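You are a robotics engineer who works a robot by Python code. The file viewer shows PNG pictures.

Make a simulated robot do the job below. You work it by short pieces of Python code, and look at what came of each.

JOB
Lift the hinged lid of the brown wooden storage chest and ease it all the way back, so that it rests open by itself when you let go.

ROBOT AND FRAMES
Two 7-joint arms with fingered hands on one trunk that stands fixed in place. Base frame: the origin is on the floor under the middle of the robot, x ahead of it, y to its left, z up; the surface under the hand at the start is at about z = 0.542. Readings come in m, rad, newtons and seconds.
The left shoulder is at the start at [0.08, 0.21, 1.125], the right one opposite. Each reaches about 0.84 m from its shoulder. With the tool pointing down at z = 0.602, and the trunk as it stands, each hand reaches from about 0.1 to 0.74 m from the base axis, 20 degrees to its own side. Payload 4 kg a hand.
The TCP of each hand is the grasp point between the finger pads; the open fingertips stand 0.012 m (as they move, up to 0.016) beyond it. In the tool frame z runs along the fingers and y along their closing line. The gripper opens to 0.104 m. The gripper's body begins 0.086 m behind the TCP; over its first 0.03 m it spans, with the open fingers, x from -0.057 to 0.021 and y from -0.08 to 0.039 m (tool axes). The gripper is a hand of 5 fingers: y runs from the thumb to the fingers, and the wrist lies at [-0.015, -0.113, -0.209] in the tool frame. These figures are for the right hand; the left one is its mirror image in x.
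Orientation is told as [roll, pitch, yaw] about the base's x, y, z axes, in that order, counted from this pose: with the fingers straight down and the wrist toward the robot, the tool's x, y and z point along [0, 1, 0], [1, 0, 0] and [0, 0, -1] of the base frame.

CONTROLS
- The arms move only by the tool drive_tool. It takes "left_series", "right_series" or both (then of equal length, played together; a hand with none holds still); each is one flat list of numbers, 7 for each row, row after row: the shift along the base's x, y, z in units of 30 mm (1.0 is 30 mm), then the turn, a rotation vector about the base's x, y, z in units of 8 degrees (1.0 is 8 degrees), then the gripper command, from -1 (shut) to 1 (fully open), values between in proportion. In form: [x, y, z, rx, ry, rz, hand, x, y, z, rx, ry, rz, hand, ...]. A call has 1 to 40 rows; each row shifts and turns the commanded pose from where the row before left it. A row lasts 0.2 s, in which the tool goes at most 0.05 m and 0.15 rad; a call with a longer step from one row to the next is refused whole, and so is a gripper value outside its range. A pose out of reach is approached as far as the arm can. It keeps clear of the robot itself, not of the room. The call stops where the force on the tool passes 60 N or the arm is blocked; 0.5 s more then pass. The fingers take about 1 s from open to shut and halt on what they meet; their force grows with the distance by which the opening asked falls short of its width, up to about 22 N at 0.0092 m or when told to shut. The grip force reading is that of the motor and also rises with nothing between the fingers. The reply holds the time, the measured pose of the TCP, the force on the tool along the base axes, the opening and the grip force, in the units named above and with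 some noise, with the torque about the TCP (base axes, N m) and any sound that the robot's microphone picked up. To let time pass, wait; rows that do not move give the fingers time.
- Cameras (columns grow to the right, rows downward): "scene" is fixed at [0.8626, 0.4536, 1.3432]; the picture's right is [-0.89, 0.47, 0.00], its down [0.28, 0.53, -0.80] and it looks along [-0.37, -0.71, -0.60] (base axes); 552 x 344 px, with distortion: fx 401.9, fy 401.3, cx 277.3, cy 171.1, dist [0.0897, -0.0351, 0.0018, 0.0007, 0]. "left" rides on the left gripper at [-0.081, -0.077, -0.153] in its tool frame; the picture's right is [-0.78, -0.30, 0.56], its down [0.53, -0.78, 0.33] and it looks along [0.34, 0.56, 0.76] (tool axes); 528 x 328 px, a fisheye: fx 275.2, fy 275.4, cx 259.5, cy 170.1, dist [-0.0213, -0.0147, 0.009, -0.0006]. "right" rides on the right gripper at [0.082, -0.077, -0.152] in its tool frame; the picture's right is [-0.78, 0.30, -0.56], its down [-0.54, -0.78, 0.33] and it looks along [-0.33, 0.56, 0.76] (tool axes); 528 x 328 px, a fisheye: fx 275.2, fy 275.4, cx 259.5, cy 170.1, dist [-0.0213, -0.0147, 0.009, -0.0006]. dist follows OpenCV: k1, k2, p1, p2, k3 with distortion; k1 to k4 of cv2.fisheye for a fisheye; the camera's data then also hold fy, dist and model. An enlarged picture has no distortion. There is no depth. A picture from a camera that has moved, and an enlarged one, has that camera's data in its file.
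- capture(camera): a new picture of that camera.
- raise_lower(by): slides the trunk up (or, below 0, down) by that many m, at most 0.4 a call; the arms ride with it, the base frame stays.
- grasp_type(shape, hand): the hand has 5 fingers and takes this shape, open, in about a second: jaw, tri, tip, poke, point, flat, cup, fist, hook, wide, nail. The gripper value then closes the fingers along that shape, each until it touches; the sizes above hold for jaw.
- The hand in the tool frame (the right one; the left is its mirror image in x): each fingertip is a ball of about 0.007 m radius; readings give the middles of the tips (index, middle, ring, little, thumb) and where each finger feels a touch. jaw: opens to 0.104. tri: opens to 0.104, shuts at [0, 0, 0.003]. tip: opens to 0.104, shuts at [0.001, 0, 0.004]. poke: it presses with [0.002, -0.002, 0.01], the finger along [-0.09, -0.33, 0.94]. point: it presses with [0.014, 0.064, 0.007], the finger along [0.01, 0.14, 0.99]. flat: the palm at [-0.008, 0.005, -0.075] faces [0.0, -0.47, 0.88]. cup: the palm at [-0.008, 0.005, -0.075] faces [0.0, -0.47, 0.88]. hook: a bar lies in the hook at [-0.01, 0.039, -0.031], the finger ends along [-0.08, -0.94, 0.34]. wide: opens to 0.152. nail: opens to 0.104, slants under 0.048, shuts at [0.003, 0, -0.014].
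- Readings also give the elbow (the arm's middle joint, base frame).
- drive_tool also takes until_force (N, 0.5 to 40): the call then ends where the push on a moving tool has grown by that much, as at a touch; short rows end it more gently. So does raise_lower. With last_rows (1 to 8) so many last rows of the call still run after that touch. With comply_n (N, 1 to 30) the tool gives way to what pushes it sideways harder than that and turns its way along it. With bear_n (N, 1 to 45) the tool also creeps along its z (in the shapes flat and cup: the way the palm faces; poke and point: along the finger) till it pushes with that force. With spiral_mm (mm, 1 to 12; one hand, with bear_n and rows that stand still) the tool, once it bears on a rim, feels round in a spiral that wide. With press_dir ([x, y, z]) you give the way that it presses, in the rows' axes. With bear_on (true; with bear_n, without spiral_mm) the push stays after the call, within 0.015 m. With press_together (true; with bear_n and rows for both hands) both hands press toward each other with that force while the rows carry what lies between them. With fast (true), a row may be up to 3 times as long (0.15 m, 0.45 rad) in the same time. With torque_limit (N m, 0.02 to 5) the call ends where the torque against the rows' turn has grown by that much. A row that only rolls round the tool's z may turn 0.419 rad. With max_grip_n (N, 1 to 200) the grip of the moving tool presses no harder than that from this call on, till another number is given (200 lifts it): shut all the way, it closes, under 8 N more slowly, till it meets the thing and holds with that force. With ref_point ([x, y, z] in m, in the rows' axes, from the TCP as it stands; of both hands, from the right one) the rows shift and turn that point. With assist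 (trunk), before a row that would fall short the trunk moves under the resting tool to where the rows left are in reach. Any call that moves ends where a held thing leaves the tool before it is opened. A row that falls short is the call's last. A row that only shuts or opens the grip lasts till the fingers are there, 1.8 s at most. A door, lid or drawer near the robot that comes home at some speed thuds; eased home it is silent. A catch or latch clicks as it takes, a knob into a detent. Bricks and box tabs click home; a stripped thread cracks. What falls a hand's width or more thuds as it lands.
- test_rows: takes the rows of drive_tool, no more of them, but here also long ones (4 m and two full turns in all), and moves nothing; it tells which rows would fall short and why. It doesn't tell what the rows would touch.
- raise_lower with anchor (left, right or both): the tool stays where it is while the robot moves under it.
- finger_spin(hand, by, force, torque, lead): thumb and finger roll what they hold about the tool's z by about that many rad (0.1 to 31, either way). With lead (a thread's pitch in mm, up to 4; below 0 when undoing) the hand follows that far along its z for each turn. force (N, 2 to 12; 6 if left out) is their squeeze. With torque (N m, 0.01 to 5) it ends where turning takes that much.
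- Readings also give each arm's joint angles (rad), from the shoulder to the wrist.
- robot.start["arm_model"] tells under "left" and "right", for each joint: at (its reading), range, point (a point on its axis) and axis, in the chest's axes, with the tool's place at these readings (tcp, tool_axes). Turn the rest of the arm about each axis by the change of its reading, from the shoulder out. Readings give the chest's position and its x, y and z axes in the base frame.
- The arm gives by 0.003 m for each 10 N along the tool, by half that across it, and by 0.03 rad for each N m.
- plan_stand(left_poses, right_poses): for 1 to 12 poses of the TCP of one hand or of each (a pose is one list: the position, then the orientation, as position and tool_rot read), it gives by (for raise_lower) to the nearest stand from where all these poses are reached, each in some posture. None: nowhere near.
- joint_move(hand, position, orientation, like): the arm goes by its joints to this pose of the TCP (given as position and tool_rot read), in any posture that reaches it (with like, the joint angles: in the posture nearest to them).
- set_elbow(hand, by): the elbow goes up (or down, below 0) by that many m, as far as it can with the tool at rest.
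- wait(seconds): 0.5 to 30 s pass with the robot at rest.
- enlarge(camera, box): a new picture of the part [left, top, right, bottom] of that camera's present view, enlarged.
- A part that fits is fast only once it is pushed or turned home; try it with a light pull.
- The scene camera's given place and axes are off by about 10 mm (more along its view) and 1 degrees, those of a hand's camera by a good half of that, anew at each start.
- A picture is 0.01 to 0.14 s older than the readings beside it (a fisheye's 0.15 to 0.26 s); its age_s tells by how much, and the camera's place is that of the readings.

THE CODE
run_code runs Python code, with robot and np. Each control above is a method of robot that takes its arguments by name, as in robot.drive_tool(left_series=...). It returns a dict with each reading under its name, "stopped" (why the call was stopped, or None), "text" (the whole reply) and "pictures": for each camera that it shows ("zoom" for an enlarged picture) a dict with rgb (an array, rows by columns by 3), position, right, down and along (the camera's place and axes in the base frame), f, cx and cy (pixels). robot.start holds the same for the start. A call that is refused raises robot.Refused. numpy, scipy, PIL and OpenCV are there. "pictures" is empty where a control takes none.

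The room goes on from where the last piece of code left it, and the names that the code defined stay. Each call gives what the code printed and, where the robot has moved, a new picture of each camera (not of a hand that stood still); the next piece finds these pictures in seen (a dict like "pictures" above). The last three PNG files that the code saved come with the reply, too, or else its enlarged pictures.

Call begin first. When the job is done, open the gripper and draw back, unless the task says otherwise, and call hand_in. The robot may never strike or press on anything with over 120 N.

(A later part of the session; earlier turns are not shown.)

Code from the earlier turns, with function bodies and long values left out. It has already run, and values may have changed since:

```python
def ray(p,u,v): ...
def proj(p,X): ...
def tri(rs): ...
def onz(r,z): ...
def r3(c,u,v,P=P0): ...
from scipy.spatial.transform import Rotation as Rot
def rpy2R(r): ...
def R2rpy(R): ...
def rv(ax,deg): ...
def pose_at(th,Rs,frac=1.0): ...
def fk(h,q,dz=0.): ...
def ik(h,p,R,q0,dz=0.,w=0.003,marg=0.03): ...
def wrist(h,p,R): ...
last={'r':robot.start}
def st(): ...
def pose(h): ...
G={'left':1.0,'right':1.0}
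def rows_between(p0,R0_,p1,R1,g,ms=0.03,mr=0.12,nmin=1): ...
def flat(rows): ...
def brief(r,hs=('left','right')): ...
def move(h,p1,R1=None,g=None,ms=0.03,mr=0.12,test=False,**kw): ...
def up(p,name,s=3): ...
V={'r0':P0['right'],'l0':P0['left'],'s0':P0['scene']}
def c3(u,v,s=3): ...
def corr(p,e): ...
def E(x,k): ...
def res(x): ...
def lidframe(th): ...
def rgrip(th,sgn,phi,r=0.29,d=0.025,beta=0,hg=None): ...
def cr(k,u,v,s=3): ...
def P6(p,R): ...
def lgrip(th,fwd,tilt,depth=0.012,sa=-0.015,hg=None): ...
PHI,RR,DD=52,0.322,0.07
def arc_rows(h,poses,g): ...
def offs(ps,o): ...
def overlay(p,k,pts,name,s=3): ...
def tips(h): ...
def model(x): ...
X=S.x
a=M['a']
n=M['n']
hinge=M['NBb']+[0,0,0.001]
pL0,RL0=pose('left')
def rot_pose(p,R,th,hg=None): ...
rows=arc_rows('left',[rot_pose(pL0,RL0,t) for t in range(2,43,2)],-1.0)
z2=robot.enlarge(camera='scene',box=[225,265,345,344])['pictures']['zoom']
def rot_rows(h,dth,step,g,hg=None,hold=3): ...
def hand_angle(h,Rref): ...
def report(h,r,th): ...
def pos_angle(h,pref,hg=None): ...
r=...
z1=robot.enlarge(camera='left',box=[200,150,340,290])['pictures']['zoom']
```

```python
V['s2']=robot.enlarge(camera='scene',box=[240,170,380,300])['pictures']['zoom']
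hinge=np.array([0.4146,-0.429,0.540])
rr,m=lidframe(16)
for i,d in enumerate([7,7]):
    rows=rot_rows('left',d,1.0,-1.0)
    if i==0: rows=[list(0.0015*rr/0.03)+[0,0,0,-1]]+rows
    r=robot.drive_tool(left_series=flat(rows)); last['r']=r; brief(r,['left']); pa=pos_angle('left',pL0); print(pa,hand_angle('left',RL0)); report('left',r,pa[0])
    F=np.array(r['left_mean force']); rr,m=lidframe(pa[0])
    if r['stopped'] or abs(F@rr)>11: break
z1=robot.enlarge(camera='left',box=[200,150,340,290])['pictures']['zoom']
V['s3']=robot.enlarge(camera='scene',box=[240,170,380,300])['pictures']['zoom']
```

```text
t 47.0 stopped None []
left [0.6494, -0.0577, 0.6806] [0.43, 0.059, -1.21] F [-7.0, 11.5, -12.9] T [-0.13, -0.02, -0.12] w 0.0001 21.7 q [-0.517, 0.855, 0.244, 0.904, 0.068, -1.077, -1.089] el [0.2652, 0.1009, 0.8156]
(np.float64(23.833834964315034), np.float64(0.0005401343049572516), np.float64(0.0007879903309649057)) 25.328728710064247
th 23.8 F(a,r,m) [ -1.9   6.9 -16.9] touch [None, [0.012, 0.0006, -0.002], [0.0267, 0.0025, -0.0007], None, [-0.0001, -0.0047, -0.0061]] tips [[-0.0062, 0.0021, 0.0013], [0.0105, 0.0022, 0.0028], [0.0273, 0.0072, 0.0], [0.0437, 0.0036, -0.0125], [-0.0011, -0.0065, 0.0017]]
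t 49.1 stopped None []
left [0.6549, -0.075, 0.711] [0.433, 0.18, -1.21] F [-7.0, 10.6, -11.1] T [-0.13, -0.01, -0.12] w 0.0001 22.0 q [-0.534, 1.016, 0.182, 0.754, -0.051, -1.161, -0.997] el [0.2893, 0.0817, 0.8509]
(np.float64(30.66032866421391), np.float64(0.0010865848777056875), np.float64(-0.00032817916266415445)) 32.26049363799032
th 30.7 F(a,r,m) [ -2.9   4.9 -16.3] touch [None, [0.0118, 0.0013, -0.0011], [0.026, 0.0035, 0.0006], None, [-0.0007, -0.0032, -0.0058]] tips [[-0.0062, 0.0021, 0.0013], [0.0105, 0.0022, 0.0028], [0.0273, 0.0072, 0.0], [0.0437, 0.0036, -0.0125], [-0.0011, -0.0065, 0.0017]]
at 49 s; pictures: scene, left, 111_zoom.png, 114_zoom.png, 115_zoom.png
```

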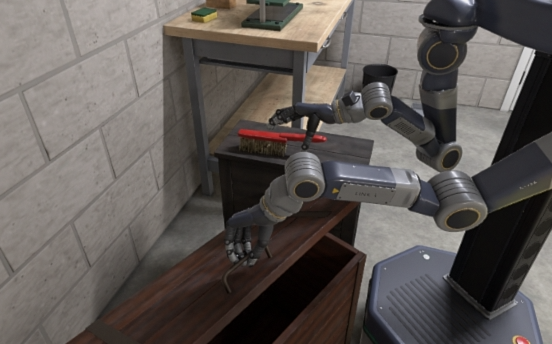

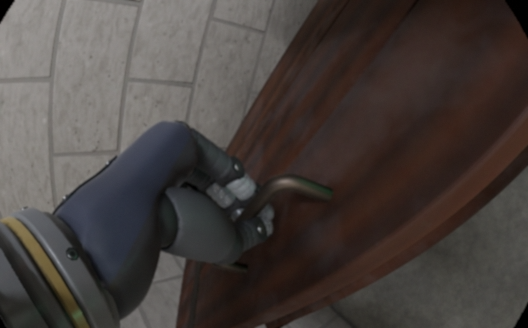

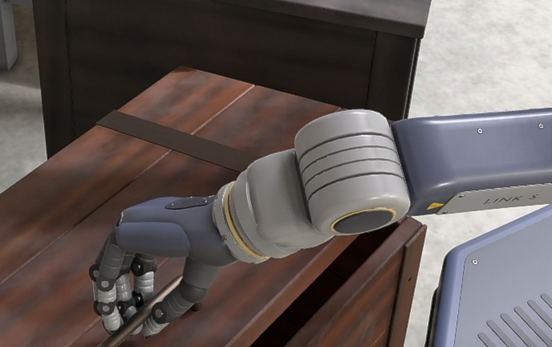

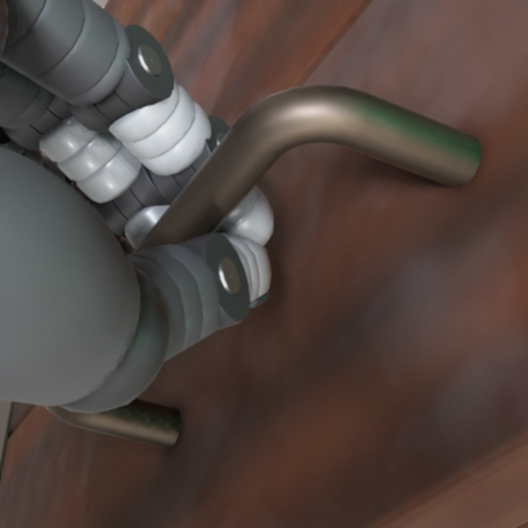

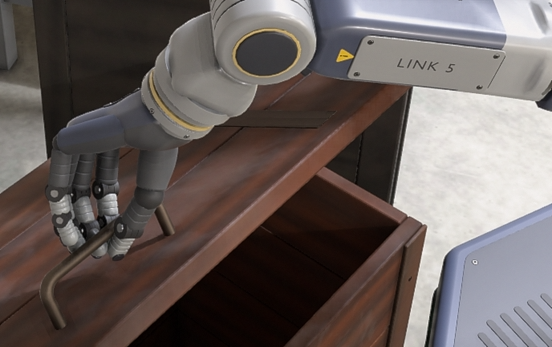

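```python
rows=rot_rows('left',6.5,1.0,-1.0)
t=robot.test_rows(left_series=flat(rows)); print(t['text'])
if 'every row' in t['text']:
    r=robot.drive_tool(left_series=flat(rows)); last['r']=r; brief(r,['left']); pa=pos_angle('left',pL0); print(pa,hand_angle('left',RL0)); report('left',r,pa[0])
TH=pa[0]-0.2
def rgrip(th,phi=PHI,r=RR,d=DD,back=0.,mo=-0.009):
    rr,m=lidframe(th); z=np.cos(np.radians(phi))*a-np.sin(np.radians(phi))*rr; y=m; x=np.cross(y,z)
    return hinge+r*rr+d*a+mo*m-back*z, np.array([x,y,z]).T
path=[rgrip(70,back=0.04),rgrip(62,back=0.06),rgrip(55,back=0.075),rgrip(48,back=0.08),rgrip(42,back=0.08),rgrip(TH,back=0.08)]
print(robot.test_rows(right_series=flat(arc_rows('right',path,0.6)))['text'])
print(robot.test_rows(right_series=flat(arc_rows('right',path+[rgrip(TH)],0.6)))['text'])
def segd(p1,p2,q1,q2):
    s=np.linspace(0,1,25)[:,None]; A=p1+(p2-p1)*s; B=q1+(q2-q1)*s
    return np.min(np.linalg.norm(A[:,None]-B[None],axis=2))
PL=fk('left',st()['left_joint angles'],-0.1)[2]
for p,R in path+[rgrip(TH)]:
    w=wrist('right',p,R); cam=p+R@np.array([0.082,-0.077,-0.152])
    print(np.round(w,3),np.round(cam,3),[round(min(segd(x,y,PL[1],PL[3]),segd(x,y,PL[3],PL[5])),3) for x,y in [(w,p),(cam,cam)]])
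def lidpts(th):
    rr,m=lidframe(th); W=X[5];L=X[4]
    return [hinge+s*a+q*rr+k*m for s in (0,0.1,0.2,0.3,0.4) for q in (W,) for k in (0,-0.018)]+[hinge,hinge+L/2*a+X[7]*rr+0.036*m,hinge+(L/2+X[8])*a+X[7]*rr]
V['s4']=robot.enlarge(camera='scene',box=[200,160,400,320])['pictures']['zoom']; overlay(V['s4'],'s',lidpts(TH),'a.png',2)
```

```text
every row is in reach
left fingertips at the last pose, as now bent (base frame): [[0.662, -0.104, 0.743], [0.677, -0.1, 0.749], [0.693, -0.103, 0.756], [0.702, -0.099, 0.775], [0.664, -0.095, 0.747]]
t 51.0 stopped None []
left [0.6639, -0.0962, 0.7394] [0.43, 0.297, -1.21] F [-7.8, 9.7, -9.1] T [-0.11, -0.06, -0.13] w 0.0001 21.5 q [-0.552, 1.225, 0.126, 0.473, -0.133, -1.178, -0.915] el [0.3127, 0.0617, 0.9059]
(np.float64(37.70958246530047), np.float64(0.0008247688983342161), np.float64(0.00041173670699355073)) 38.96475890051621
th 37.7 F(a,r,m) [ -3.8   3.2 -15.6] touch [None, [0.0123, 0.0013, -0.0015], [0.0277, 0.0031, 0.0001], None, [-0.0011, -0.004, -0.0057]] tips [[-0.0058, 0.0029, 0.002], [0.0105, 0.0022, 0.0028], [0.0273, 0.0072, 0.0], [0.0437, 0.0036, -0.0125], [-0.0011, -0.0065, 0.0017]]
right hand would fall short: row 3, 4 (row 3: the arm would meet the robot's body; short by 0.013 m and 0.035 rad; another posture of the arm reaches the last pose; with assist the robot looks for a place from which the rows are in reach)
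right fingertips at the last pose, as now bent (base frame): [[0.34, -0.162, 0.814], [0.332, -0.175, 0.808], [0.319, -0.186, 0.803], [0.295, -0.189, 0.805], [0.311, -0.099, 0.719]]
right hand would fall short: row 3, 4 (row 3: the arm would meet the robot's body; short by 0.013 m and 0.035 rad; another posture of the arm reaches the last pose; with assist the robot looks for a place from which the rows are in reach)
right fingertips at the last pose, as now bent (base frame): [[0.404, -0.19, 0.776], [0.396, -0.204, 0.77], [0.383, -0.215, 0.765], [0.359, -0.218, 0.767], [0.375, -0.128, 0.681]]
[ 0.222 -0.194  0.977] [ 0.336 -0.181  1.003] [np.float64(0.27), np.float64(0.217)]
[ 0.187 -0.138  0.946] [ 0.3   -0.12   0.976] [np.float64(0.239), np.float64(0.178)]
[ 0.159 -0.091  0.91 ] [ 0.27  -0.07   0.942] [np.float64(0.212), np.float64(0.142)]
[ 0.14 -0.05  0.86] [ 0.25  -0.026  0.895] [np.float64(0.198), np.float64(0.11)]
[ 0.128 -0.022  0.811] [0.237 0.007 0.848] [np.float64(0.2), np.float64(0.111)]
[ 0.121 -0.003  0.772] [0.229 0.028 0.81 ] [np.float64(0.209), np.float64(0.132)]
[ 0.185 -0.032  0.734] [ 0.293 -0.001  0.772] [np.float64(0.228), np.float64(0.15)]
at 51 s; pictures: scene, left, a.png
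```

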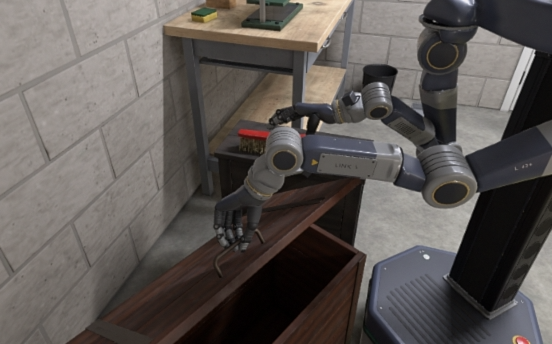

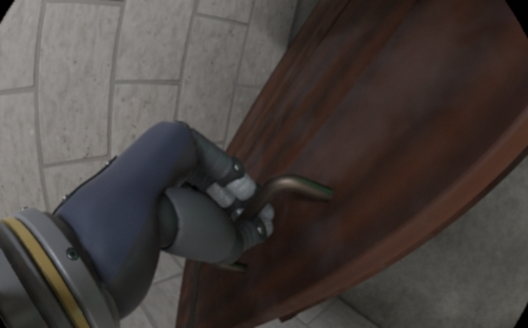

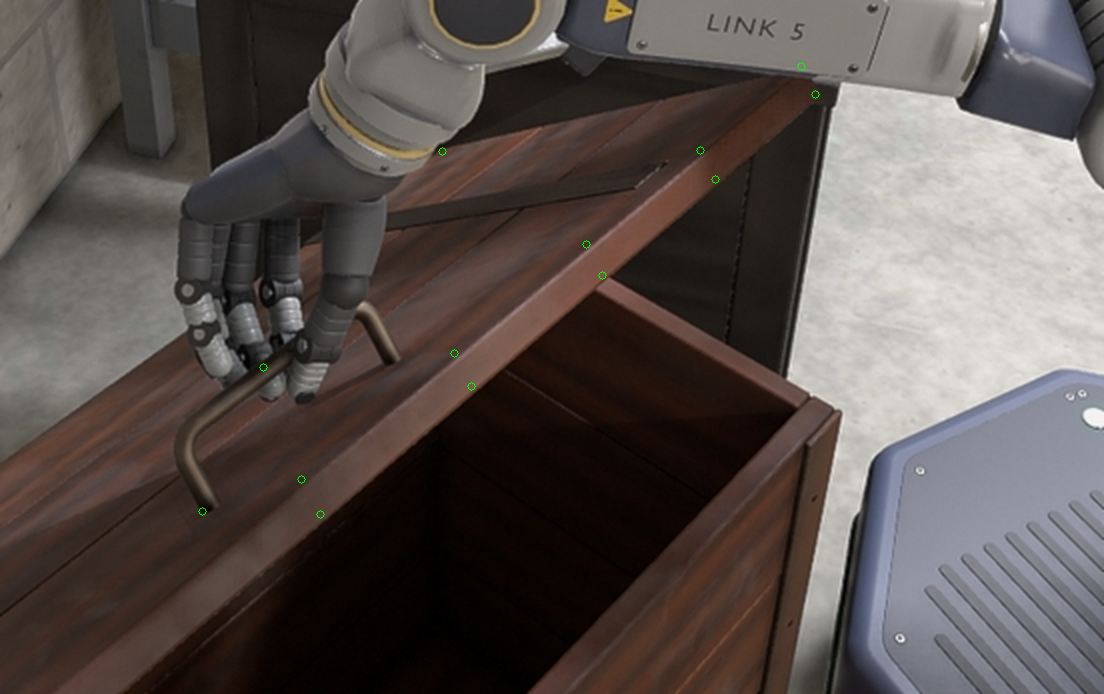

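```python
TH=37.3
path=[rgrip(64,back=0.0),rgrip(59,back=0.015),rgrip(55,back=0.04),rgrip(51,back=0.068),rgrip(47,back=0.07),rgrip(42,back=0.07),rgrip(TH,back=0.06)]
print(robot.test_rows(right_series=flat(arc_rows('right',path+[rgrip(TH)],0.7)))['text'])
for p,R in path+[rgrip(TH)]:
    w=wrist('right',p,R); cam=p+R@np.array([0.082,-0.077,-0.152])
    th_=p+R@np.array([0,-0.051,0.002])-hinge; rr,m=lidframe(TH)
    print(np.round(w,3),np.round(cam,3),[round(min(segd(x,y,PL[1],PL[3]),segd(x,y,PL[3],PL[5])),3) for x,y in [(w,p),(cam,cam)]],'thumb a,r,m',np.round([th_@a,th_@rr,th_@m],3))
```

```text
every row is in reach
right fingertips at the last pose, as now bent (base frame): [[0.404, -0.19, 0.775], [0.396, -0.203, 0.769], [0.383, -0.215, 0.764], [0.359, -0.218, 0.766], [0.375, -0.128, 0.68]]
[ 0.234 -0.157  0.916] [ 0.347 -0.141  0.945] [np.float64(0.232), np.float64(0.166)] thumb a,r,m [0.071 0.313 0.09 ]
[ 0.212 -0.125  0.897] [ 0.324 -0.107  0.928] [np.float64(0.215), np.float64(0.146)] thumb a,r,m [0.062 0.331 0.067]
[ 0.184 -0.098  0.887] [ 0.296 -0.077  0.92 ] [np.float64(0.206), np.float64(0.133)] thumb a,r,m [0.047 0.354 0.05 ]
[ 0.155 -0.069  0.876] [ 0.266 -0.047  0.91 ] [np.float64(0.201), np.float64(0.12)] thumb a,r,m [0.029 0.378 0.03 ]
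[ 0.145 -0.048  0.846] [ 0.255 -0.023  0.882] [np.float64(0.197), np.float64(0.107)] thumb a,r,m [0.028 0.38  0.004]
[ 0.136 -0.025  0.806] [0.245 0.003 0.842] [np.float64(0.201), np.float64(0.111)] thumb a,r,m [ 0.028  0.379 -0.029]
[ 0.137 -0.01   0.761] [0.245 0.021 0.799] [np.float64(0.214), np.float64(0.134)] thumb a,r,m [ 0.034  0.368 -0.06 ]
[ 0.185 -0.031  0.732] [ 0.293 -0.     0.77 ] [np.float64(0.229), np.float64(0.151)] thumb a,r,m [ 0.071  0.32  -0.06 ]
at 51 s; pictures: scene
```

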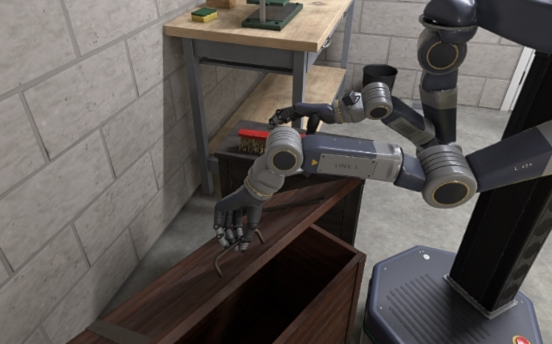

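```python
G['right']=0.7
r=robot.drive_tool(right_series=flat(arc_rows('right',path[:4],0.7)),until_force=5); last['r']=r; brief(r)
```

```text
t 58.1 stopped None []
left [0.6639, -0.0962, 0.7395] [0.43, 0.297, -1.21] F [-8.2, 9.5, -10.3] T [-0.12, -0.03, -0.12] w 0.0001 21.8 q [-0.55, 1.229, 0.126, 0.469, -0.133, -1.176, -0.916] el [0.3127, 0.0617, 0.9059]
right [0.3546, -0.1911, 0.823] [0.661, -0.681, -1.204] F [0.4, -0.1, -0.1] T [-0.02, 0.01, -0.02] w 0.0871 0.2 q [0.257, -0.693, -0.901, 2.258, -1.894, -1.126, 1.815] el [-0.1183, -0.1761, 0.8006]
at 58 s; pictures: scene, right
```

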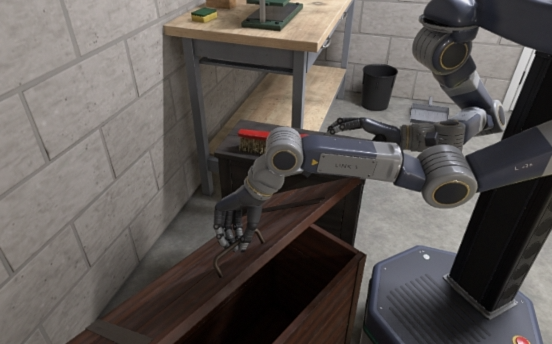

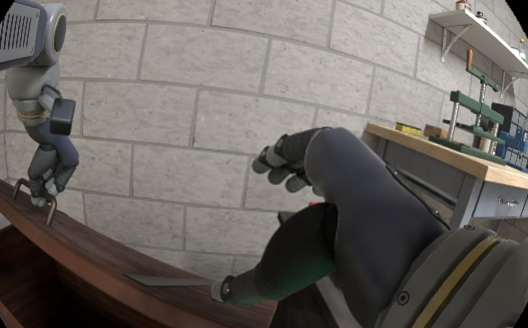

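```python
r=robot.drive_tool(right_series=flat(arc_rows('right',path[4:],0.7)),until_force=5); last['r']=r; brief(r)
robot.wait(seconds=0.5)
V['r5']=robot.capture(camera='right')['pictures']['right']; overlay(V['r5'],'r',lidpts(TH)+tips('right'),'a.png',3)
V['s5']=robot.enlarge(camera='scene',box=[290,130,430,240])['pictures']['zoom']; overlay(V['s5'],'s',lidpts(TH)+tips('right'),'b.png',2)
```

```text
t 62.1 stopped None []
left [0.664, -0.0962, 0.7395] [0.43, 0.297, -1.21] F [-6.7, 9.6, -9.4] T [-0.1, -0.01, -0.18] w 0.0001 22.5 q [-0.55, 1.227, 0.126, 0.468, -0.133, -1.175, -0.916] el [0.3151, 0.0629, 0.9056]
right [0.3355, -0.1408, 0.7585] [0.668, -0.92, -1.202] F [0.1, 0.9, -0.7] T [-0.02, -0.01, 0.0] w 0.0871 0.1 q [0.178, -0.634, -0.878, 1.838, -2.183, -1.37, 2.136] el [-0.1078, -0.1908, 0.7899]
at 63 s; pictures: scene, right, a.png, b.png
```

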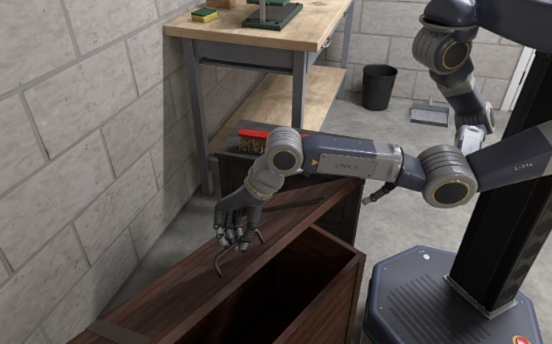

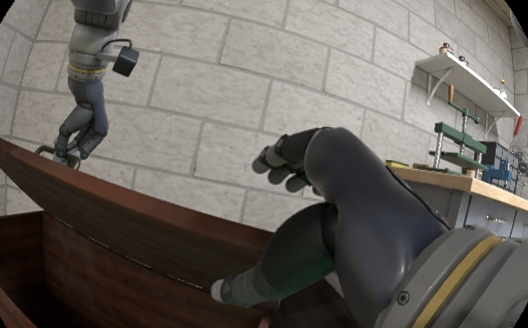

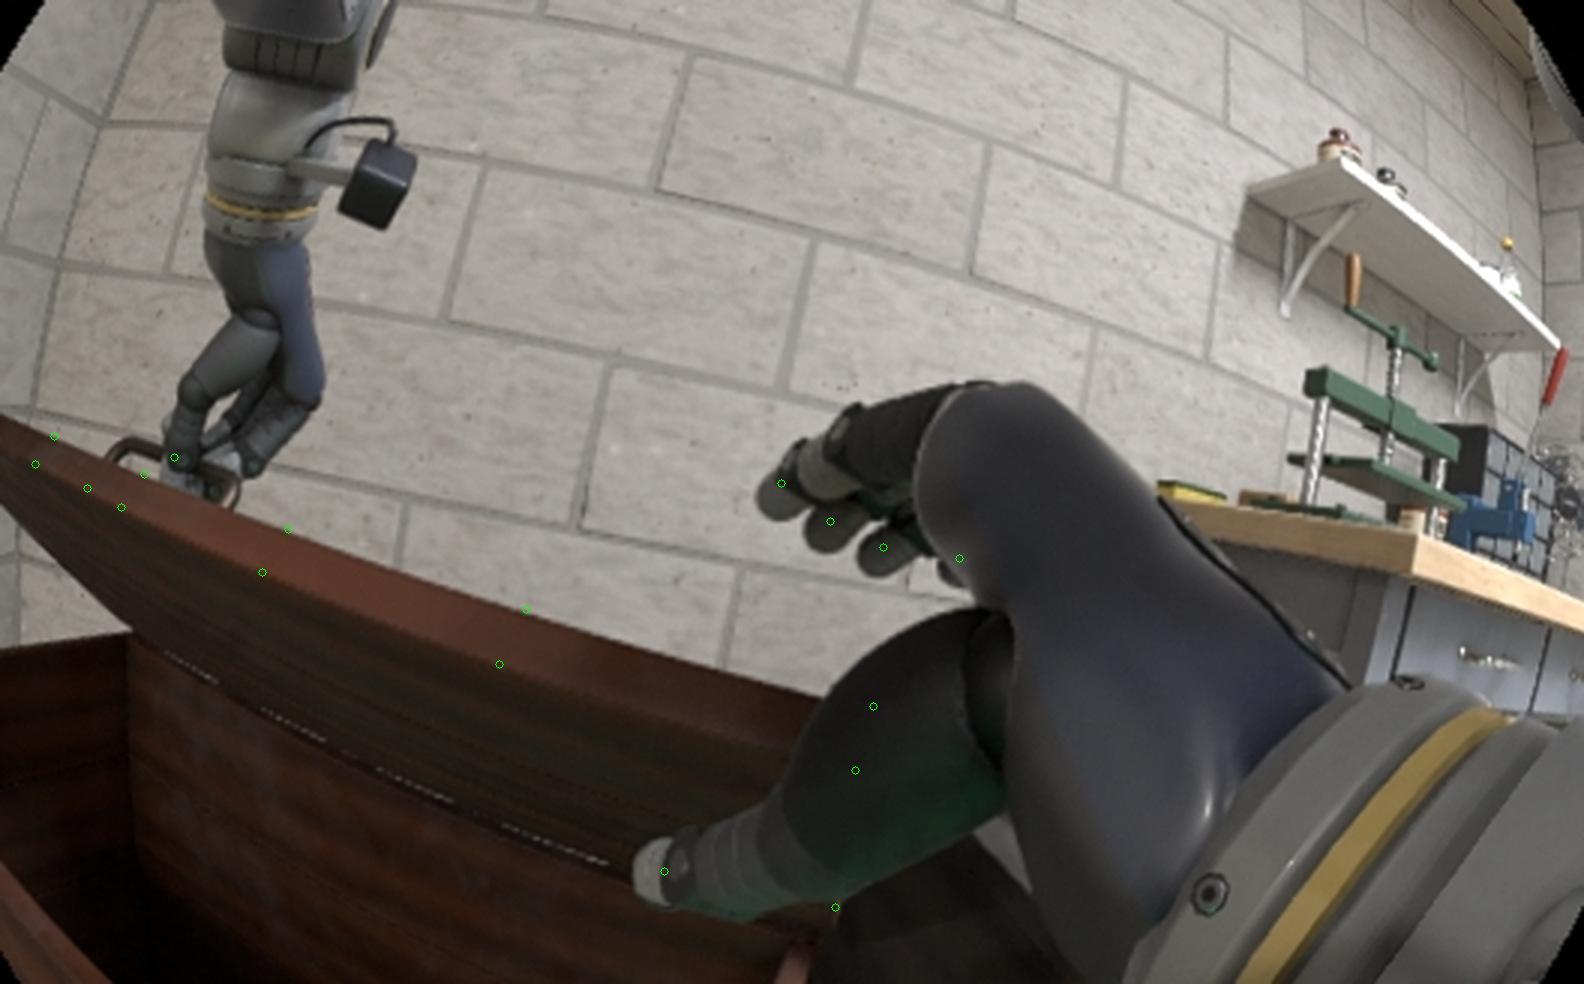

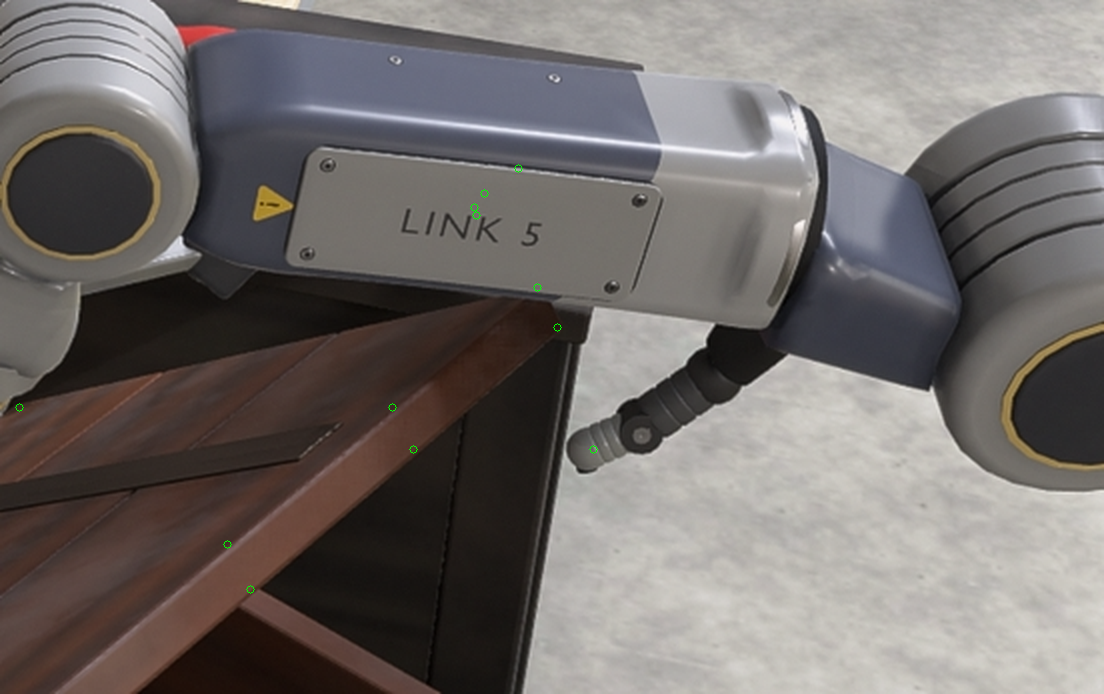

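```python
TH=36.9; DD=0.058
pR,RRm=rgrip(TH,d=DD)
r=move('right',pR,RRm,ms=0.005,until_force=4); print(r['right_fingertips'],r.get('right_touch'))
if not r['stopped']:
    r=robot.drive_tool(right_series=flat([[0,0,0,0,0,0,g] for g in [0.3,0,-0.2,-0.35,-0.35]])); last['r']=r; G['right']=-0.35; brief(r); report('right',r,TH)
robot.wait(seconds=0.5)
z1=robot.enlarge(camera='right',box=[180,140,360,320])['pictures']['zoom']; up(z1,'a.png',2)
```

```text
t 65.3 stopped None []
right [0.3749, -0.1604, 0.728] [0.655, -0.925, -1.19] F [0.8, 0.8, 0.2] T [0.01, 0.01, -0.02] w 0.0871 0.0 q [0.208, -0.52, -0.782, 1.747, -2.103, -1.286, 2.187] el [-0.0816, -0.1892, 0.7699]
[[0.0064, 0.0522, 0.0038], [-0.0115, 0.0516, 0.0043], [-0.0276, 0.0516, 0.0], [-0.0429, 0.0521, -0.015], [-0.0001, -0.0522, 0.0032]] None
t 68.3 stopped None []
left [0.664, -0.0962, 0.7396] [0.43, 0.297, -1.21] F [-6.5, 9.0, -9.5] T [-0.1, 0.03, -0.15] w 0.0001 21.8 q [-0.55, 1.227, 0.126, 0.469, -0.133, -1.176, -0.916] el [0.3151, 0.0629, 0.9056]
right [0.3745, -0.1602, 0.7278] [0.655, -0.925, -1.19] F [0.1, 0.2, 0.0] T [0.0, 0.01, 0.01] w 0.0303 0.0 q [0.208, -0.522, -0.782, 1.747, -2.103, -1.288, 2.187] el [-0.0816, -0.1892, 0.7699]
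th 36.9 F(a,r,m) [-0.1  0.  -0.2] touch None tips [[0.0057, 0.0227, 0.0035], [-0.0111, 0.0236, 0.0046], [-0.027, 0.0244, -0.0002], [-0.0431, 0.0267, -0.0127], [-0.0006, -0.0201, 0.0019]]
at 69 s; pictures: scene, right, a.png
```

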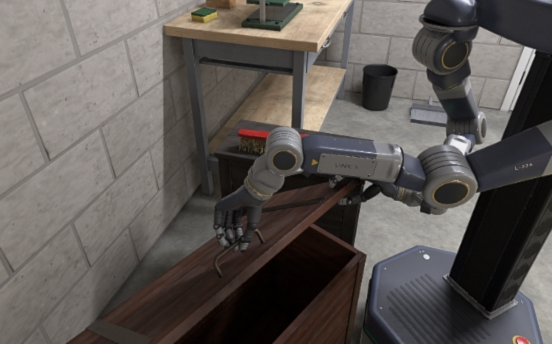

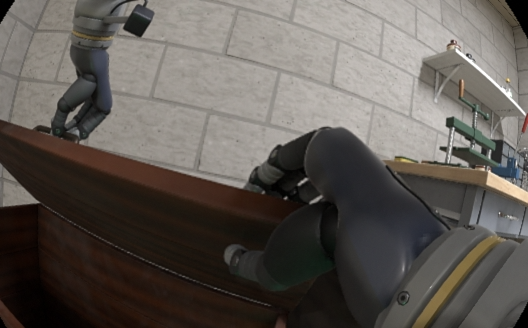

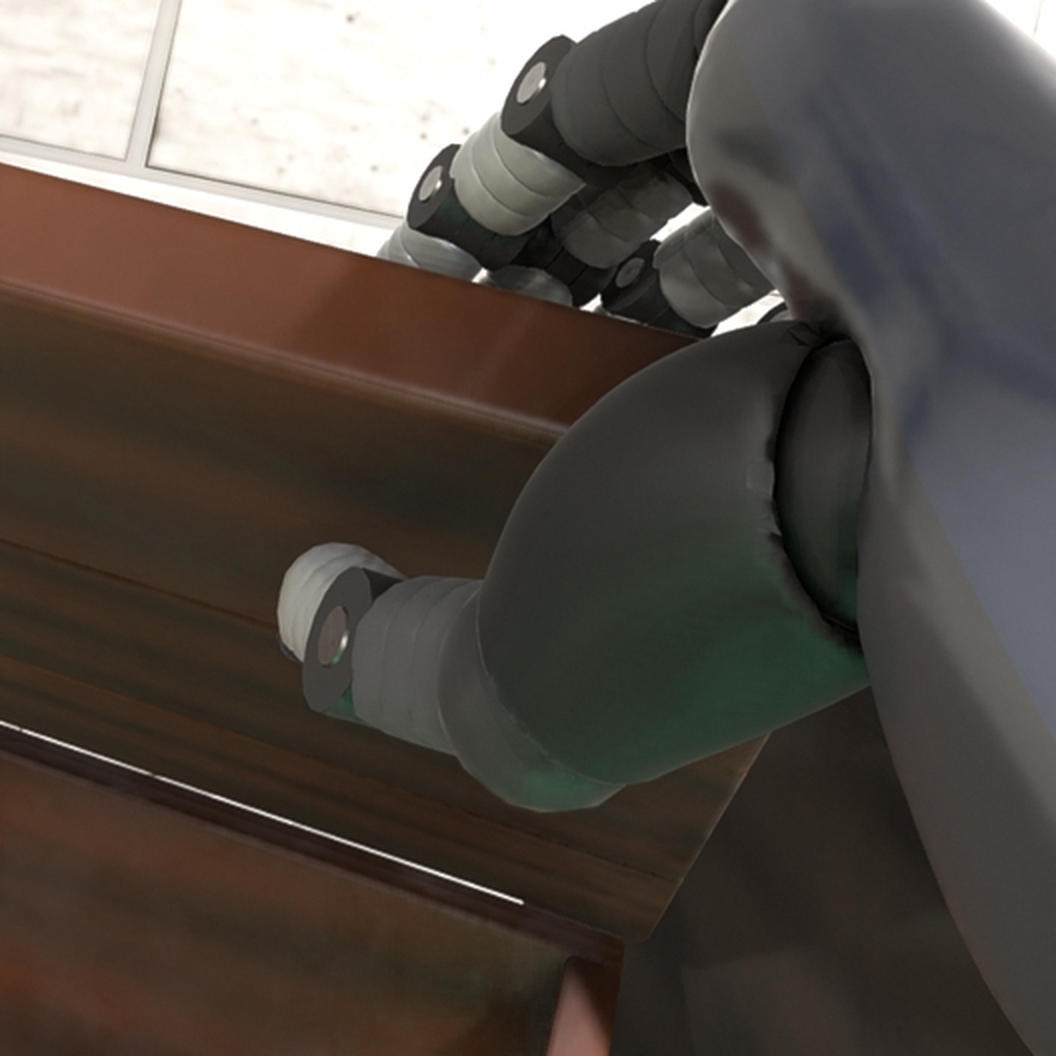

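```python
r=robot.drive_tool(right_series=flat([[0,0,0,0,0,0,g] for g in [-0.5,-0.6,-0.7,-0.85,-1,-1,-1,-1]])); last['r']=r; G['right']=-1.0; brief(r); report('right',r,TH); report('left',r,TH)
z1=robot.enlarge(camera='right',box=[180,140,360,320])['pictures']['zoom']
z2=robot.enlarge(camera='scene',box=[300,150,400,230])['pictures']['zoom']
```

```text
t 70.9 stopped None []
left [0.664, -0.0962, 0.7396] [0.43, 0.297, -1.21] F [-7.2, 10.2, -10.1] T [-0.11, -0.02, -0.11] w 0.0001 22.1 q [-0.55, 1.227, 0.126, 0.469, -0.133, -1.176, -0.916] el [0.3151, 0.0629, 0.9056]
right [0.3746, -0.1601, 0.7279] [0.65, -0.929, -1.187] F [1.0, 0.0, 0.8] T [-0.13, 0.05, 0.07] w 0.018 22.1 q [0.206, -0.522, -0.78, 1.747, -2.107, -1.285, 2.185] el [-0.0793, -0.1883, 0.7707]
th 36.9 F(a,r,m) [0.1 0.  0.2] touch [[0.006, 0.0115, 0.0034], [-0.011, 0.0105, 0.0028], [-0.0281, 0.0103, 0.001], [-0.0435, 0.0099, -0.0125], [-0.0003, -0.0088, 0.0018]] tips [[0.0062, 0.0149, 0.0033], [-0.0112, 0.0151, 0.0027], [-0.0278, 0.0153, 0.0012], [-0.0434, 0.0149, -0.0118], [0.0001, -0.0144, 0.0023]]
th 36.9 F(a,r,m) [ -3.2   3.  -14.8] touch [None, [0.0118, 0.0014, -0.0014], [0.0268, 0.0026, -0.0002], None, [-0.0007, -0.0037, -0.006]] tips [[-0.0058, 0.0029, 0.002], [0.0111, 0.0031, 0.0029], [0.0274, 0.0086, 0.0002], [0.0437, 0.0036, -0.0125], [-0.0011, -0.0065, 0.0017]]
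at 71 s; pictures: scene, right, 138_zoom.png, 139_zoom.png
```

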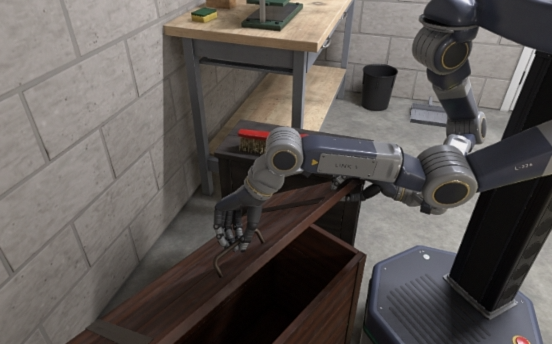

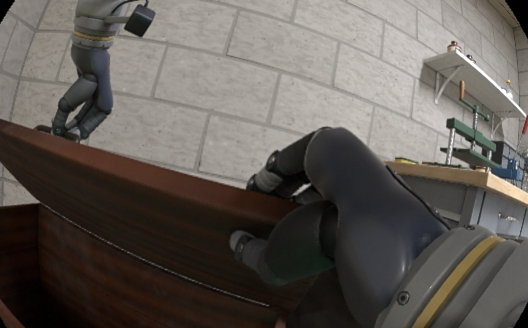

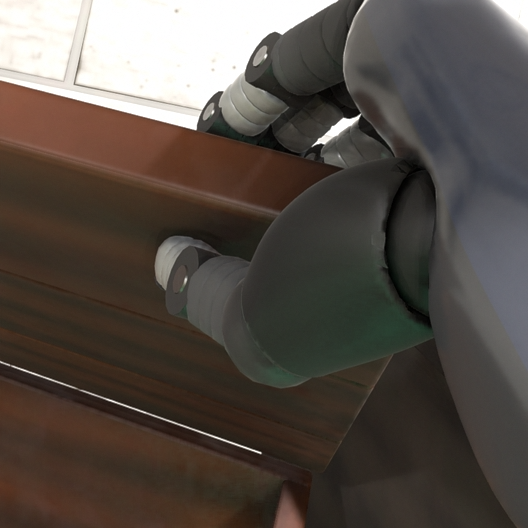

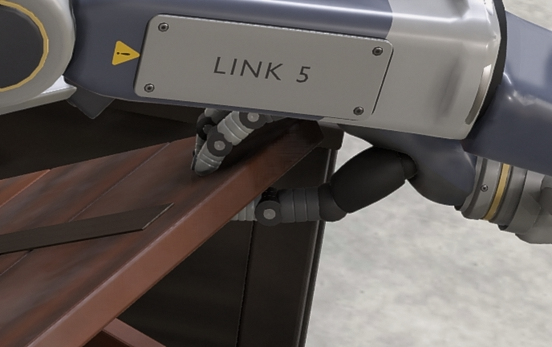

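```python
rr,m=lidframe(TH)
for i in range(2):
    L=[list(-0.0013*m/0.03)+[0,0,0,-1]]*3+[[0,0,0,0,0,0,-1]]*3
    Rr=[list(0.0006*m/0.03)+[0,0,0,-1]]*3+[[0,0,0,0,0,0,-1]]*3
    r=robot.drive_tool(left_series=flat(L),right_series=flat(Rr)); last['r']=r; brief(r); report('right',r,TH); report('left',r,TH)
    if np.array(r['left_mean force'])@m>-4: break
```

```text
t 72.4 stopped None []
left [0.6634, -0.0946, 0.7381] [0.432, 0.294, -1.21] F [-4.8, 7.8, -8.0] T [-0.07, -0.04, -0.12] w 0.0001 22.0 q [-0.552, 1.216, 0.126, 0.487, -0.133, -1.178, -0.918] el [0.3148, 0.063, 0.9005]
right [0.3748, -0.1603, 0.7284] [0.65, -0.929, -1.184] F [-0.8, 1.4, -1.2] T [-0.1, 0.1, 0.05] w 0.0177 22.4 q [0.204, -0.524, -0.778, 1.751, -2.103, -1.281, 2.182] el [-0.0836, -0.1915, 0.7754]
th 36.9 F(a,r,m) [ 0.4  1.1 -2.8] touch [[0.0065, 0.0102, 0.0034], [-0.0119, 0.0103, 0.0031], [-0.0285, 0.0101, 0.0012], [-0.0442, 0.0089, -0.0121], [0.0008, -0.0099, 0.002]] tips [[0.0065, 0.0144, 0.0029], [-0.0111, 0.0162, 0.0035], [-0.0277, 0.0136, -0.0003], [-0.0442, 0.0139, -0.0118], [0.0002, -0.0147, 0.0023]]
th 36.9 F(a,r,m) [ -2.1   2.  -11. ] touch [None, [0.0116, 0.0011, -0.0009], [0.027, 0.0038, 0.0002], None, [-0.0007, -0.0032, -0.0051]] tips [[-0.0058, 0.0029, 0.002], [0.0111, 0.0031, 0.0029], [0.0274, 0.0086, 0.0002], [0.0437, 0.0036, -0.0125], [0.0, -0.0053, 0.0024]]
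t 73.7 stopped None []
left [0.6629, -0.0933, 0.7378] [0.435, 0.29, -1.211] F [-3.8, 5.7, -5.7] T [-0.04, -0.07, -0.15] w 0.0001 21.8 q [-0.55, 1.206, 0.126, 0.503, -0.129, -1.18, -0.922] el [0.3103, 0.0663, 0.9]
right [0.3747, -0.1605, 0.7285] [0.656, -0.922, -1.19] F [-2.9, 5.1, -4.6] T [0.0, 0.05, 0.09] w 0.0168 22.0 q [0.204, -0.522, -0.78, 1.751, -2.101, -1.285, 2.185] el [-0.0814, -0.1894, 0.7726]
th 36.9 F(a,r,m) [-0.6  1.6 -6.4] touch [[0.0066, 0.0086, 0.0024], [-0.0105, 0.0086, 0.0038], [-0.0279, 0.0097, -0.0005], [-0.0428, 0.009, -0.0116], [0.0001, -0.0101, 0.0023]] tips [[0.0061, 0.0134, 0.0025], [-0.0106, 0.0144, 0.003], [-0.0277, 0.0136, -0.0003], [-0.0431, 0.0138, -0.0127], [-0.0003, -0.017, 0.0019]]
th 36.9 F(a,r,m) [-1.8  1.1 -7.9] touch [None, [0.0105, 0.0016, -0.0008], [0.0277, 0.0045, 0.0003], None, [-0.0011, -0.0033, -0.0055]] tips [[-0.0058, 0.0029, 0.002], [0.0111, 0.0031, 0.0029], [0.0284, 0.0097, -0.0004], [0.0437, 0.0036, -0.0125], [0.0, -0.0053, 0.0024]]
at 74 s; pictures: scene
```

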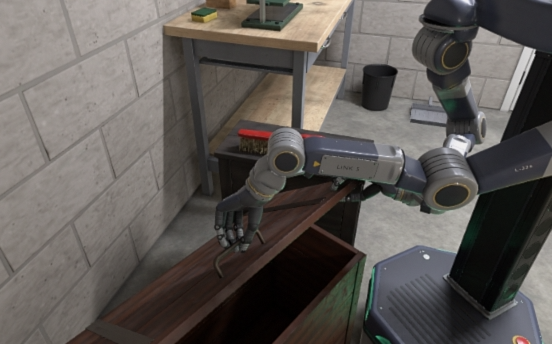

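```python
for i in range(3):
    L=[list(-0.001*m/0.03)+[0,0,0,-1]]*3+[[0,0,0,0,0,0,-1]]*3
    Rr=[list(0.0008*m/0.03)+[0,0,0,-1]]*3+[[0,0,0,0,0,0,-1]]*3
    r=robot.drive_tool(left_series=flat(L),right_series=flat(Rr)); last['r']=r; brief(r); report('right',r,TH); report('left',r,TH)
    if np.array(r['left_mean force'])@m>-2: break
```

```text
t 75.0 stopped None []
left [0.6627, -0.0931, 0.7365] [0.436, 0.287, -1.214] F [-3.4, 1.5, -3.6] T [-0.04, 0.01, -0.12] w 0.0001 22.4 q [-0.55, 1.199, 0.126, 0.513, -0.129, -1.182, -0.923] el [0.3117, 0.0655, 0.8974]
right [0.3746, -0.1612, 0.7292] [0.658, -0.922, -1.188] F [-1.8, 6.4, -6.0] T [0.0, 0.11, 0.07] w 0.0161 22.4 q [0.222, -0.534, -0.782, 1.756, -2.114, -1.269, 2.192] el [-0.0839, -0.1882, 0.7759]
th 36.9 F(a,r,m) [ 1.3  1.9 -8.7] touch [[0.0062, 0.0081, 0.0033], [-0.0113, 0.0079, 0.0032], [-0.0284, 0.0081, -0.0004], [-0.0436, 0.0078, -0.0119], [0.0002, -0.0122, 0.0024]] tips [[0.0061, 0.0134, 0.0025], [-0.0106, 0.0144, 0.003], [-0.0281, 0.0138, 0.0005], [-0.0425, 0.0127, -0.0119], [-0.0003, -0.017, 0.0019]]
th 36.9 F(a,r,m) [-2.1  1.2 -5. ] touch [None, [0.0102, 0.0007, 0.0], [0.0278, 0.0052, 0.0006], None, [-0.0004, -0.0024, -0.0039]] tips [[-0.0058, 0.0029, 0.002], [0.0111, 0.0031, 0.0029], [0.0278, 0.0093, 0.0], [0.0437, 0.0036, -0.0125], [0.0, -0.0041, 0.0019]]
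t 76.3 stopped None []
left [0.6631, -0.0931, 0.7365] [0.438, 0.285, -1.21] F [-2.8, 1.1, -0.9] T [-0.04, 0.0, -0.14] w 0.0001 22.2 q [-0.55, 1.196, 0.126, 0.517, -0.127, -1.18, -0.925] el [0.3104, 0.0665, 0.8981]
right [0.3748, -0.1617, 0.7294] [0.653, -0.922, -1.183] F [-1.5, 9.5, -7.8] T [0.01, 0.06, 0.05] w 0.0166 22.0 q [0.22, -0.536, -0.778, 1.763, -2.11, -1.262, 2.187] el [-0.0833, -0.186, 0.7722]
th 36.9 F(a,r,m) [  1.4   2.5 -11.4] touch [[0.0051, 0.0086, 0.0026], [-0.0106, 0.0081, 0.0028], [-0.0288, 0.0075, -0.0006], [-0.0435, 0.007, -0.0132], [0.0, -0.0121, 0.0019]] tips [[0.0051, 0.0119, 0.003], [-0.0109, 0.0133, 0.0035], [-0.0281, 0.0138, 0.0005], [-0.0437, 0.0136, -0.0137], [-0.0004, -0.0172, 0.0033]]
th 36.9 F(a,r,m) [-2.8  1.4 -2.3] touch [None, None, [0.0278, 0.0041, -0.0001], None, None] tips [[-0.0064, 0.0042, 0.003], [0.0106, 0.0021, 0.0022], [0.0284, 0.0098, 0.0009], [0.0437, 0.0036, -0.0125], [0.0001, -0.0026, 0.0018]]
t 77.6 stopped None []
left [0.6638, -0.0912, 0.7335] [0.44, 0.285, -1.209] F [1.1, -0.3, -0.9] T [0.0, 0.01, -0.06] w 0.0001 22.3 q [-0.548, 1.189, 0.126, 0.52, -0.127, -1.176, -0.925] el [0.3118, 0.0659, 0.8947]
right [0.3759, -0.1635, 0.7311] [0.651, -0.919, -1.183] F [-5.4, 9.2, -9.7] T [0.03, 0.09, 0.08] w 0.0159 22.2 q [0.22, -0.536, -0.778, 1.768, -2.108, -1.258, 2.182] el [-0.0836, -0.1891, 0.7768]
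th 36.9 F(a,r,m) [ -1.4   1.9 -14.5] touch [[0.0066, 0.0067, 0.0038], [-0.0117, 0.0076, 0.0021], [-0.0269, 0.0079, 0.0005], [-0.0418, 0.0073, -0.0115], [-0.0001, -0.0132, 0.0028]] tips [[0.0059, 0.012, 0.0031], [-0.0109, 0.0133, 0.0035], [-0.0274, 0.0115, 0.0002], [-0.0425, 0.0118, -0.0124], [-0.0004, -0.0172, 0.0033]]
th 36.9 F(a,r,m) [-0.8 -0.4 -0.1] touch [None, None, [0.029, 0.0052, -0.002], None, [-0.0011, -0.0037, -0.0188]] tips [[-0.0076, 0.0039, 0.0028], [0.0106, 0.0021, 0.0022], [0.0282, 0.0092, 0.0023], [0.0437, 0.0036, -0.0125], [-0.0007, -0.0014, 0.001]]
at 78 s; pictures: scene, left
```

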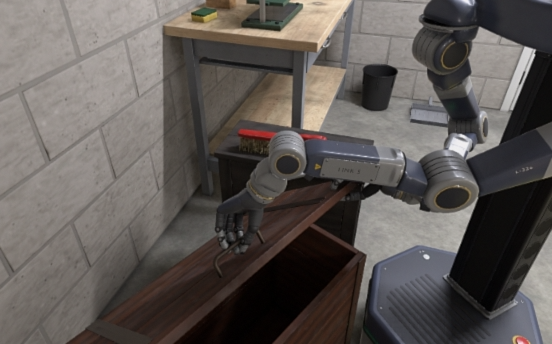

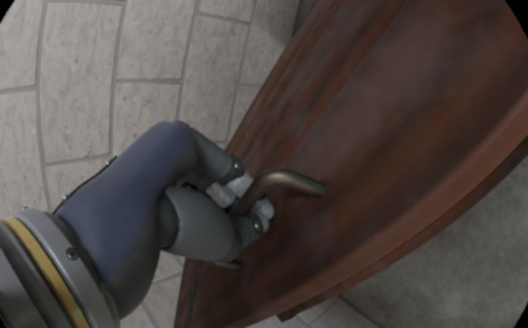

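```python
pl,Rl=pose('left'); zl=Rl[:,2]
rows=[list(-0.002*zl/0.03)+[0,0,0,-0.8],list(-0.002*zl/0.03)+[0,0,0,-0.6],list(-0.002*zl/0.03)+[0,0,0,-0.5],list(-0.002*zl/0.03)+[0,0,0,-0.4],[0,0,0,0,0,0,-0.4],[0,0,0,0,0,0,-0.4]]
r=robot.drive_tool(left_series=flat(rows)); last['r']=r; G['left']=-0.4; brief(r); report('right',r,TH); print(r.get('left_touch'),r['left_fingertips'])
if r['left_gripper_width']>0.022:
    r=move('left',pose('left')[0]-0.06*zl,ms=0.005,until_force=4); brief(r,['right'])
    move('left',[0.52,0.22,0.92],rpy2R([0.2,0.0,-0.6]),test=True)
```

```text
t 79.0 stopped None []
left [0.6604, -0.0947, 0.741] [0.439, 0.286, -1.205] F [0.5, 0.2, -0.2] T [-0.02, -0.04, -0.01] w 0.0306 0.1 q [-0.557, 1.196, 0.122, 0.532, -0.131, -1.194, -0.913] el [0.3084, 0.0653, 0.8937]
right [0.3759, -0.1635, 0.7311] [0.651, -0.919, -1.183] F [-4.9, 9.7, -9.7] T [0.05, 0.1, 0.04] w 0.0159 22.1 q [0.22, -0.536, -0.778, 1.768, -2.108, -1.258, 2.182] el [-0.0836, -0.1891, 0.7768]
th 36.9 F(a,r,m) [ -1.6   1.8 -14. ] touch [[0.0062, 0.0067, 0.0031], [-0.0114, 0.0071, 0.0028], [-0.027, 0.0071, 0.0001], [-0.0426, 0.0071, -0.0119], [0.0006, -0.0128, 0.0029]] tips [[0.0059, 0.012, 0.0031], [-0.011, 0.0136, 0.0021], [-0.0274, 0.0115, 0.0002], [-0.0437, 0.0116, -0.0121], [-0.0004, -0.0172, 0.0033]]
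None [[-0.0055, 0.0222, 0.0043], [0.0105, 0.0228, 0.0041], [0.0276, 0.0222, 0.0011], [0.043, 0.0254, -0.0123], [0.0001, -0.0227, 0.0032]]
t 82.0 stopped None []
left [0.6417, -0.1178, 0.7946] [0.442, 0.287, -1.203] F [-0.3, 0.1, 0.1] T [0.02, -0.01, 0.02] w 0.031 0.1 q [-0.607, 1.248, 0.103, 0.613, -0.145, -1.326, -0.864] el [0.3058, 0.0489, 0.9103]
t 82.0 stopped None []
right [0.376, -0.1636, 0.7315] [0.65, -0.919, -1.181] F [-5.7, 8.3, -10.9] T [0.03, 0.06, 0.08] w 0.0159 22.0 q [0.22, -0.536, -0.78, 1.77, -2.107, -1.258, 2.178] el [-0.0836, -0.1891, 0.7768]
every row is in reach
left fingertips at the last pose, as now bent (base frame): [[0.536, 0.203, 0.913], [0.545, 0.216, 0.916], [0.554, 0.23, 0.923], [0.563, 0.238, 0.938], [0.501, 0.233, 0.915]]
at 82 s; pictures: scene, left
```

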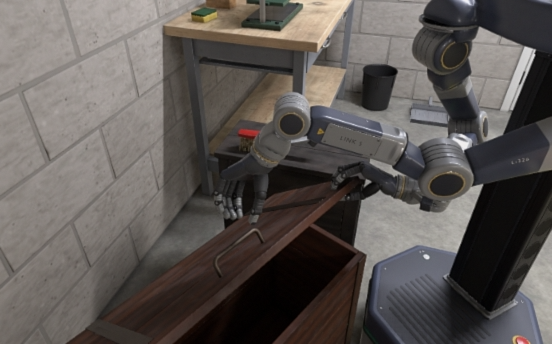

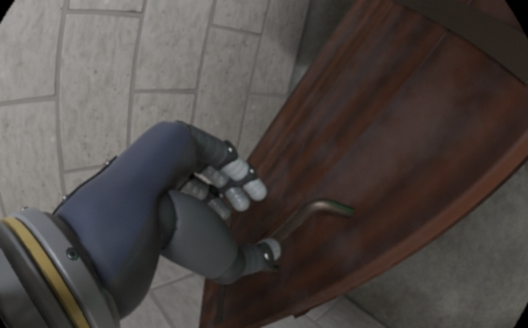

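```python
print('stool legs',[onz(cr('r1',*p),0) for p in [(78,140),(187,146),(410,28)]])
Rl=pose('left')[1]
way=[(np.array([0.62,-0.05,0.86]),Rl),(np.array([0.56,0.15,0.90]),rpy2R([0.3,0.0,-0.9])),(np.array([0.50,0.28,0.92]),rpy2R([0.1,-0.4,-0.5]))]
rows=arc_rows('left',way,-0.4); rows=[[v/2 for v in r_[:6]]+[r_[6]] for r_ in rows for _ in range(2)]
t=robot.test_rows(left_series=flat(rows)); print(t['text'])
if 'every row' in t['text']:
    r=robot.drive_tool(left_series=flat(rows)); last['r']=r; brief(r)
pR0,RR0=pose('right')
rows=rot_rows('right',76,4,-1.0,hold=0)
print(robot.test_rows(right_series=flat(rows))['text'])
```

```text
stool legs [array([-0.0097,  0.4756,  0.    ]), array([0.2086, 0.4676, 0.    ]), array([0.6006, 0.8672, 0.    ])]
every row is in reach
left fingertips at the last pose, as now bent (base frame): [[0.518, 0.264, 0.923], [0.525, 0.279, 0.925], [0.532, 0.294, 0.929], [0.535, 0.308, 0.943], [0.483, 0.289, 0.907]]
t 88.2 stopped None []
left [0.501, 0.2794, 0.9179] [0.098, -0.399, -0.504] F [0.1, -0.3, -0.5] T [0.01, 0.01, 0.0] w 0.031 0.0 q [0.082, 0.824, 0.559, 1.967, 0.497, -2.014, -0.757] el [0.2907, 0.2144, 0.8076]
right [0.3759, -0.1636, 0.7315] [0.649, -0.921, -1.185] F [-5.3, 7.8, -11.3] T [0.0, 0.1, 0.04] w 0.0156 22.2 q [0.22, -0.534, -0.778, 1.768, -2.107, -1.258, 2.18] el [-0.0845, -0.1876, 0.7748]
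every row is in reach
right fingertips at the last pose, as now bent (base frame): [[0.526, -0.534, 0.841], [0.512, -0.536, 0.832], [0.498, -0.537, 0.825], [0.479, -0.545, 0.824], [0.511, -0.51, 0.85]]
at 88 s; pictures: scene, left
```

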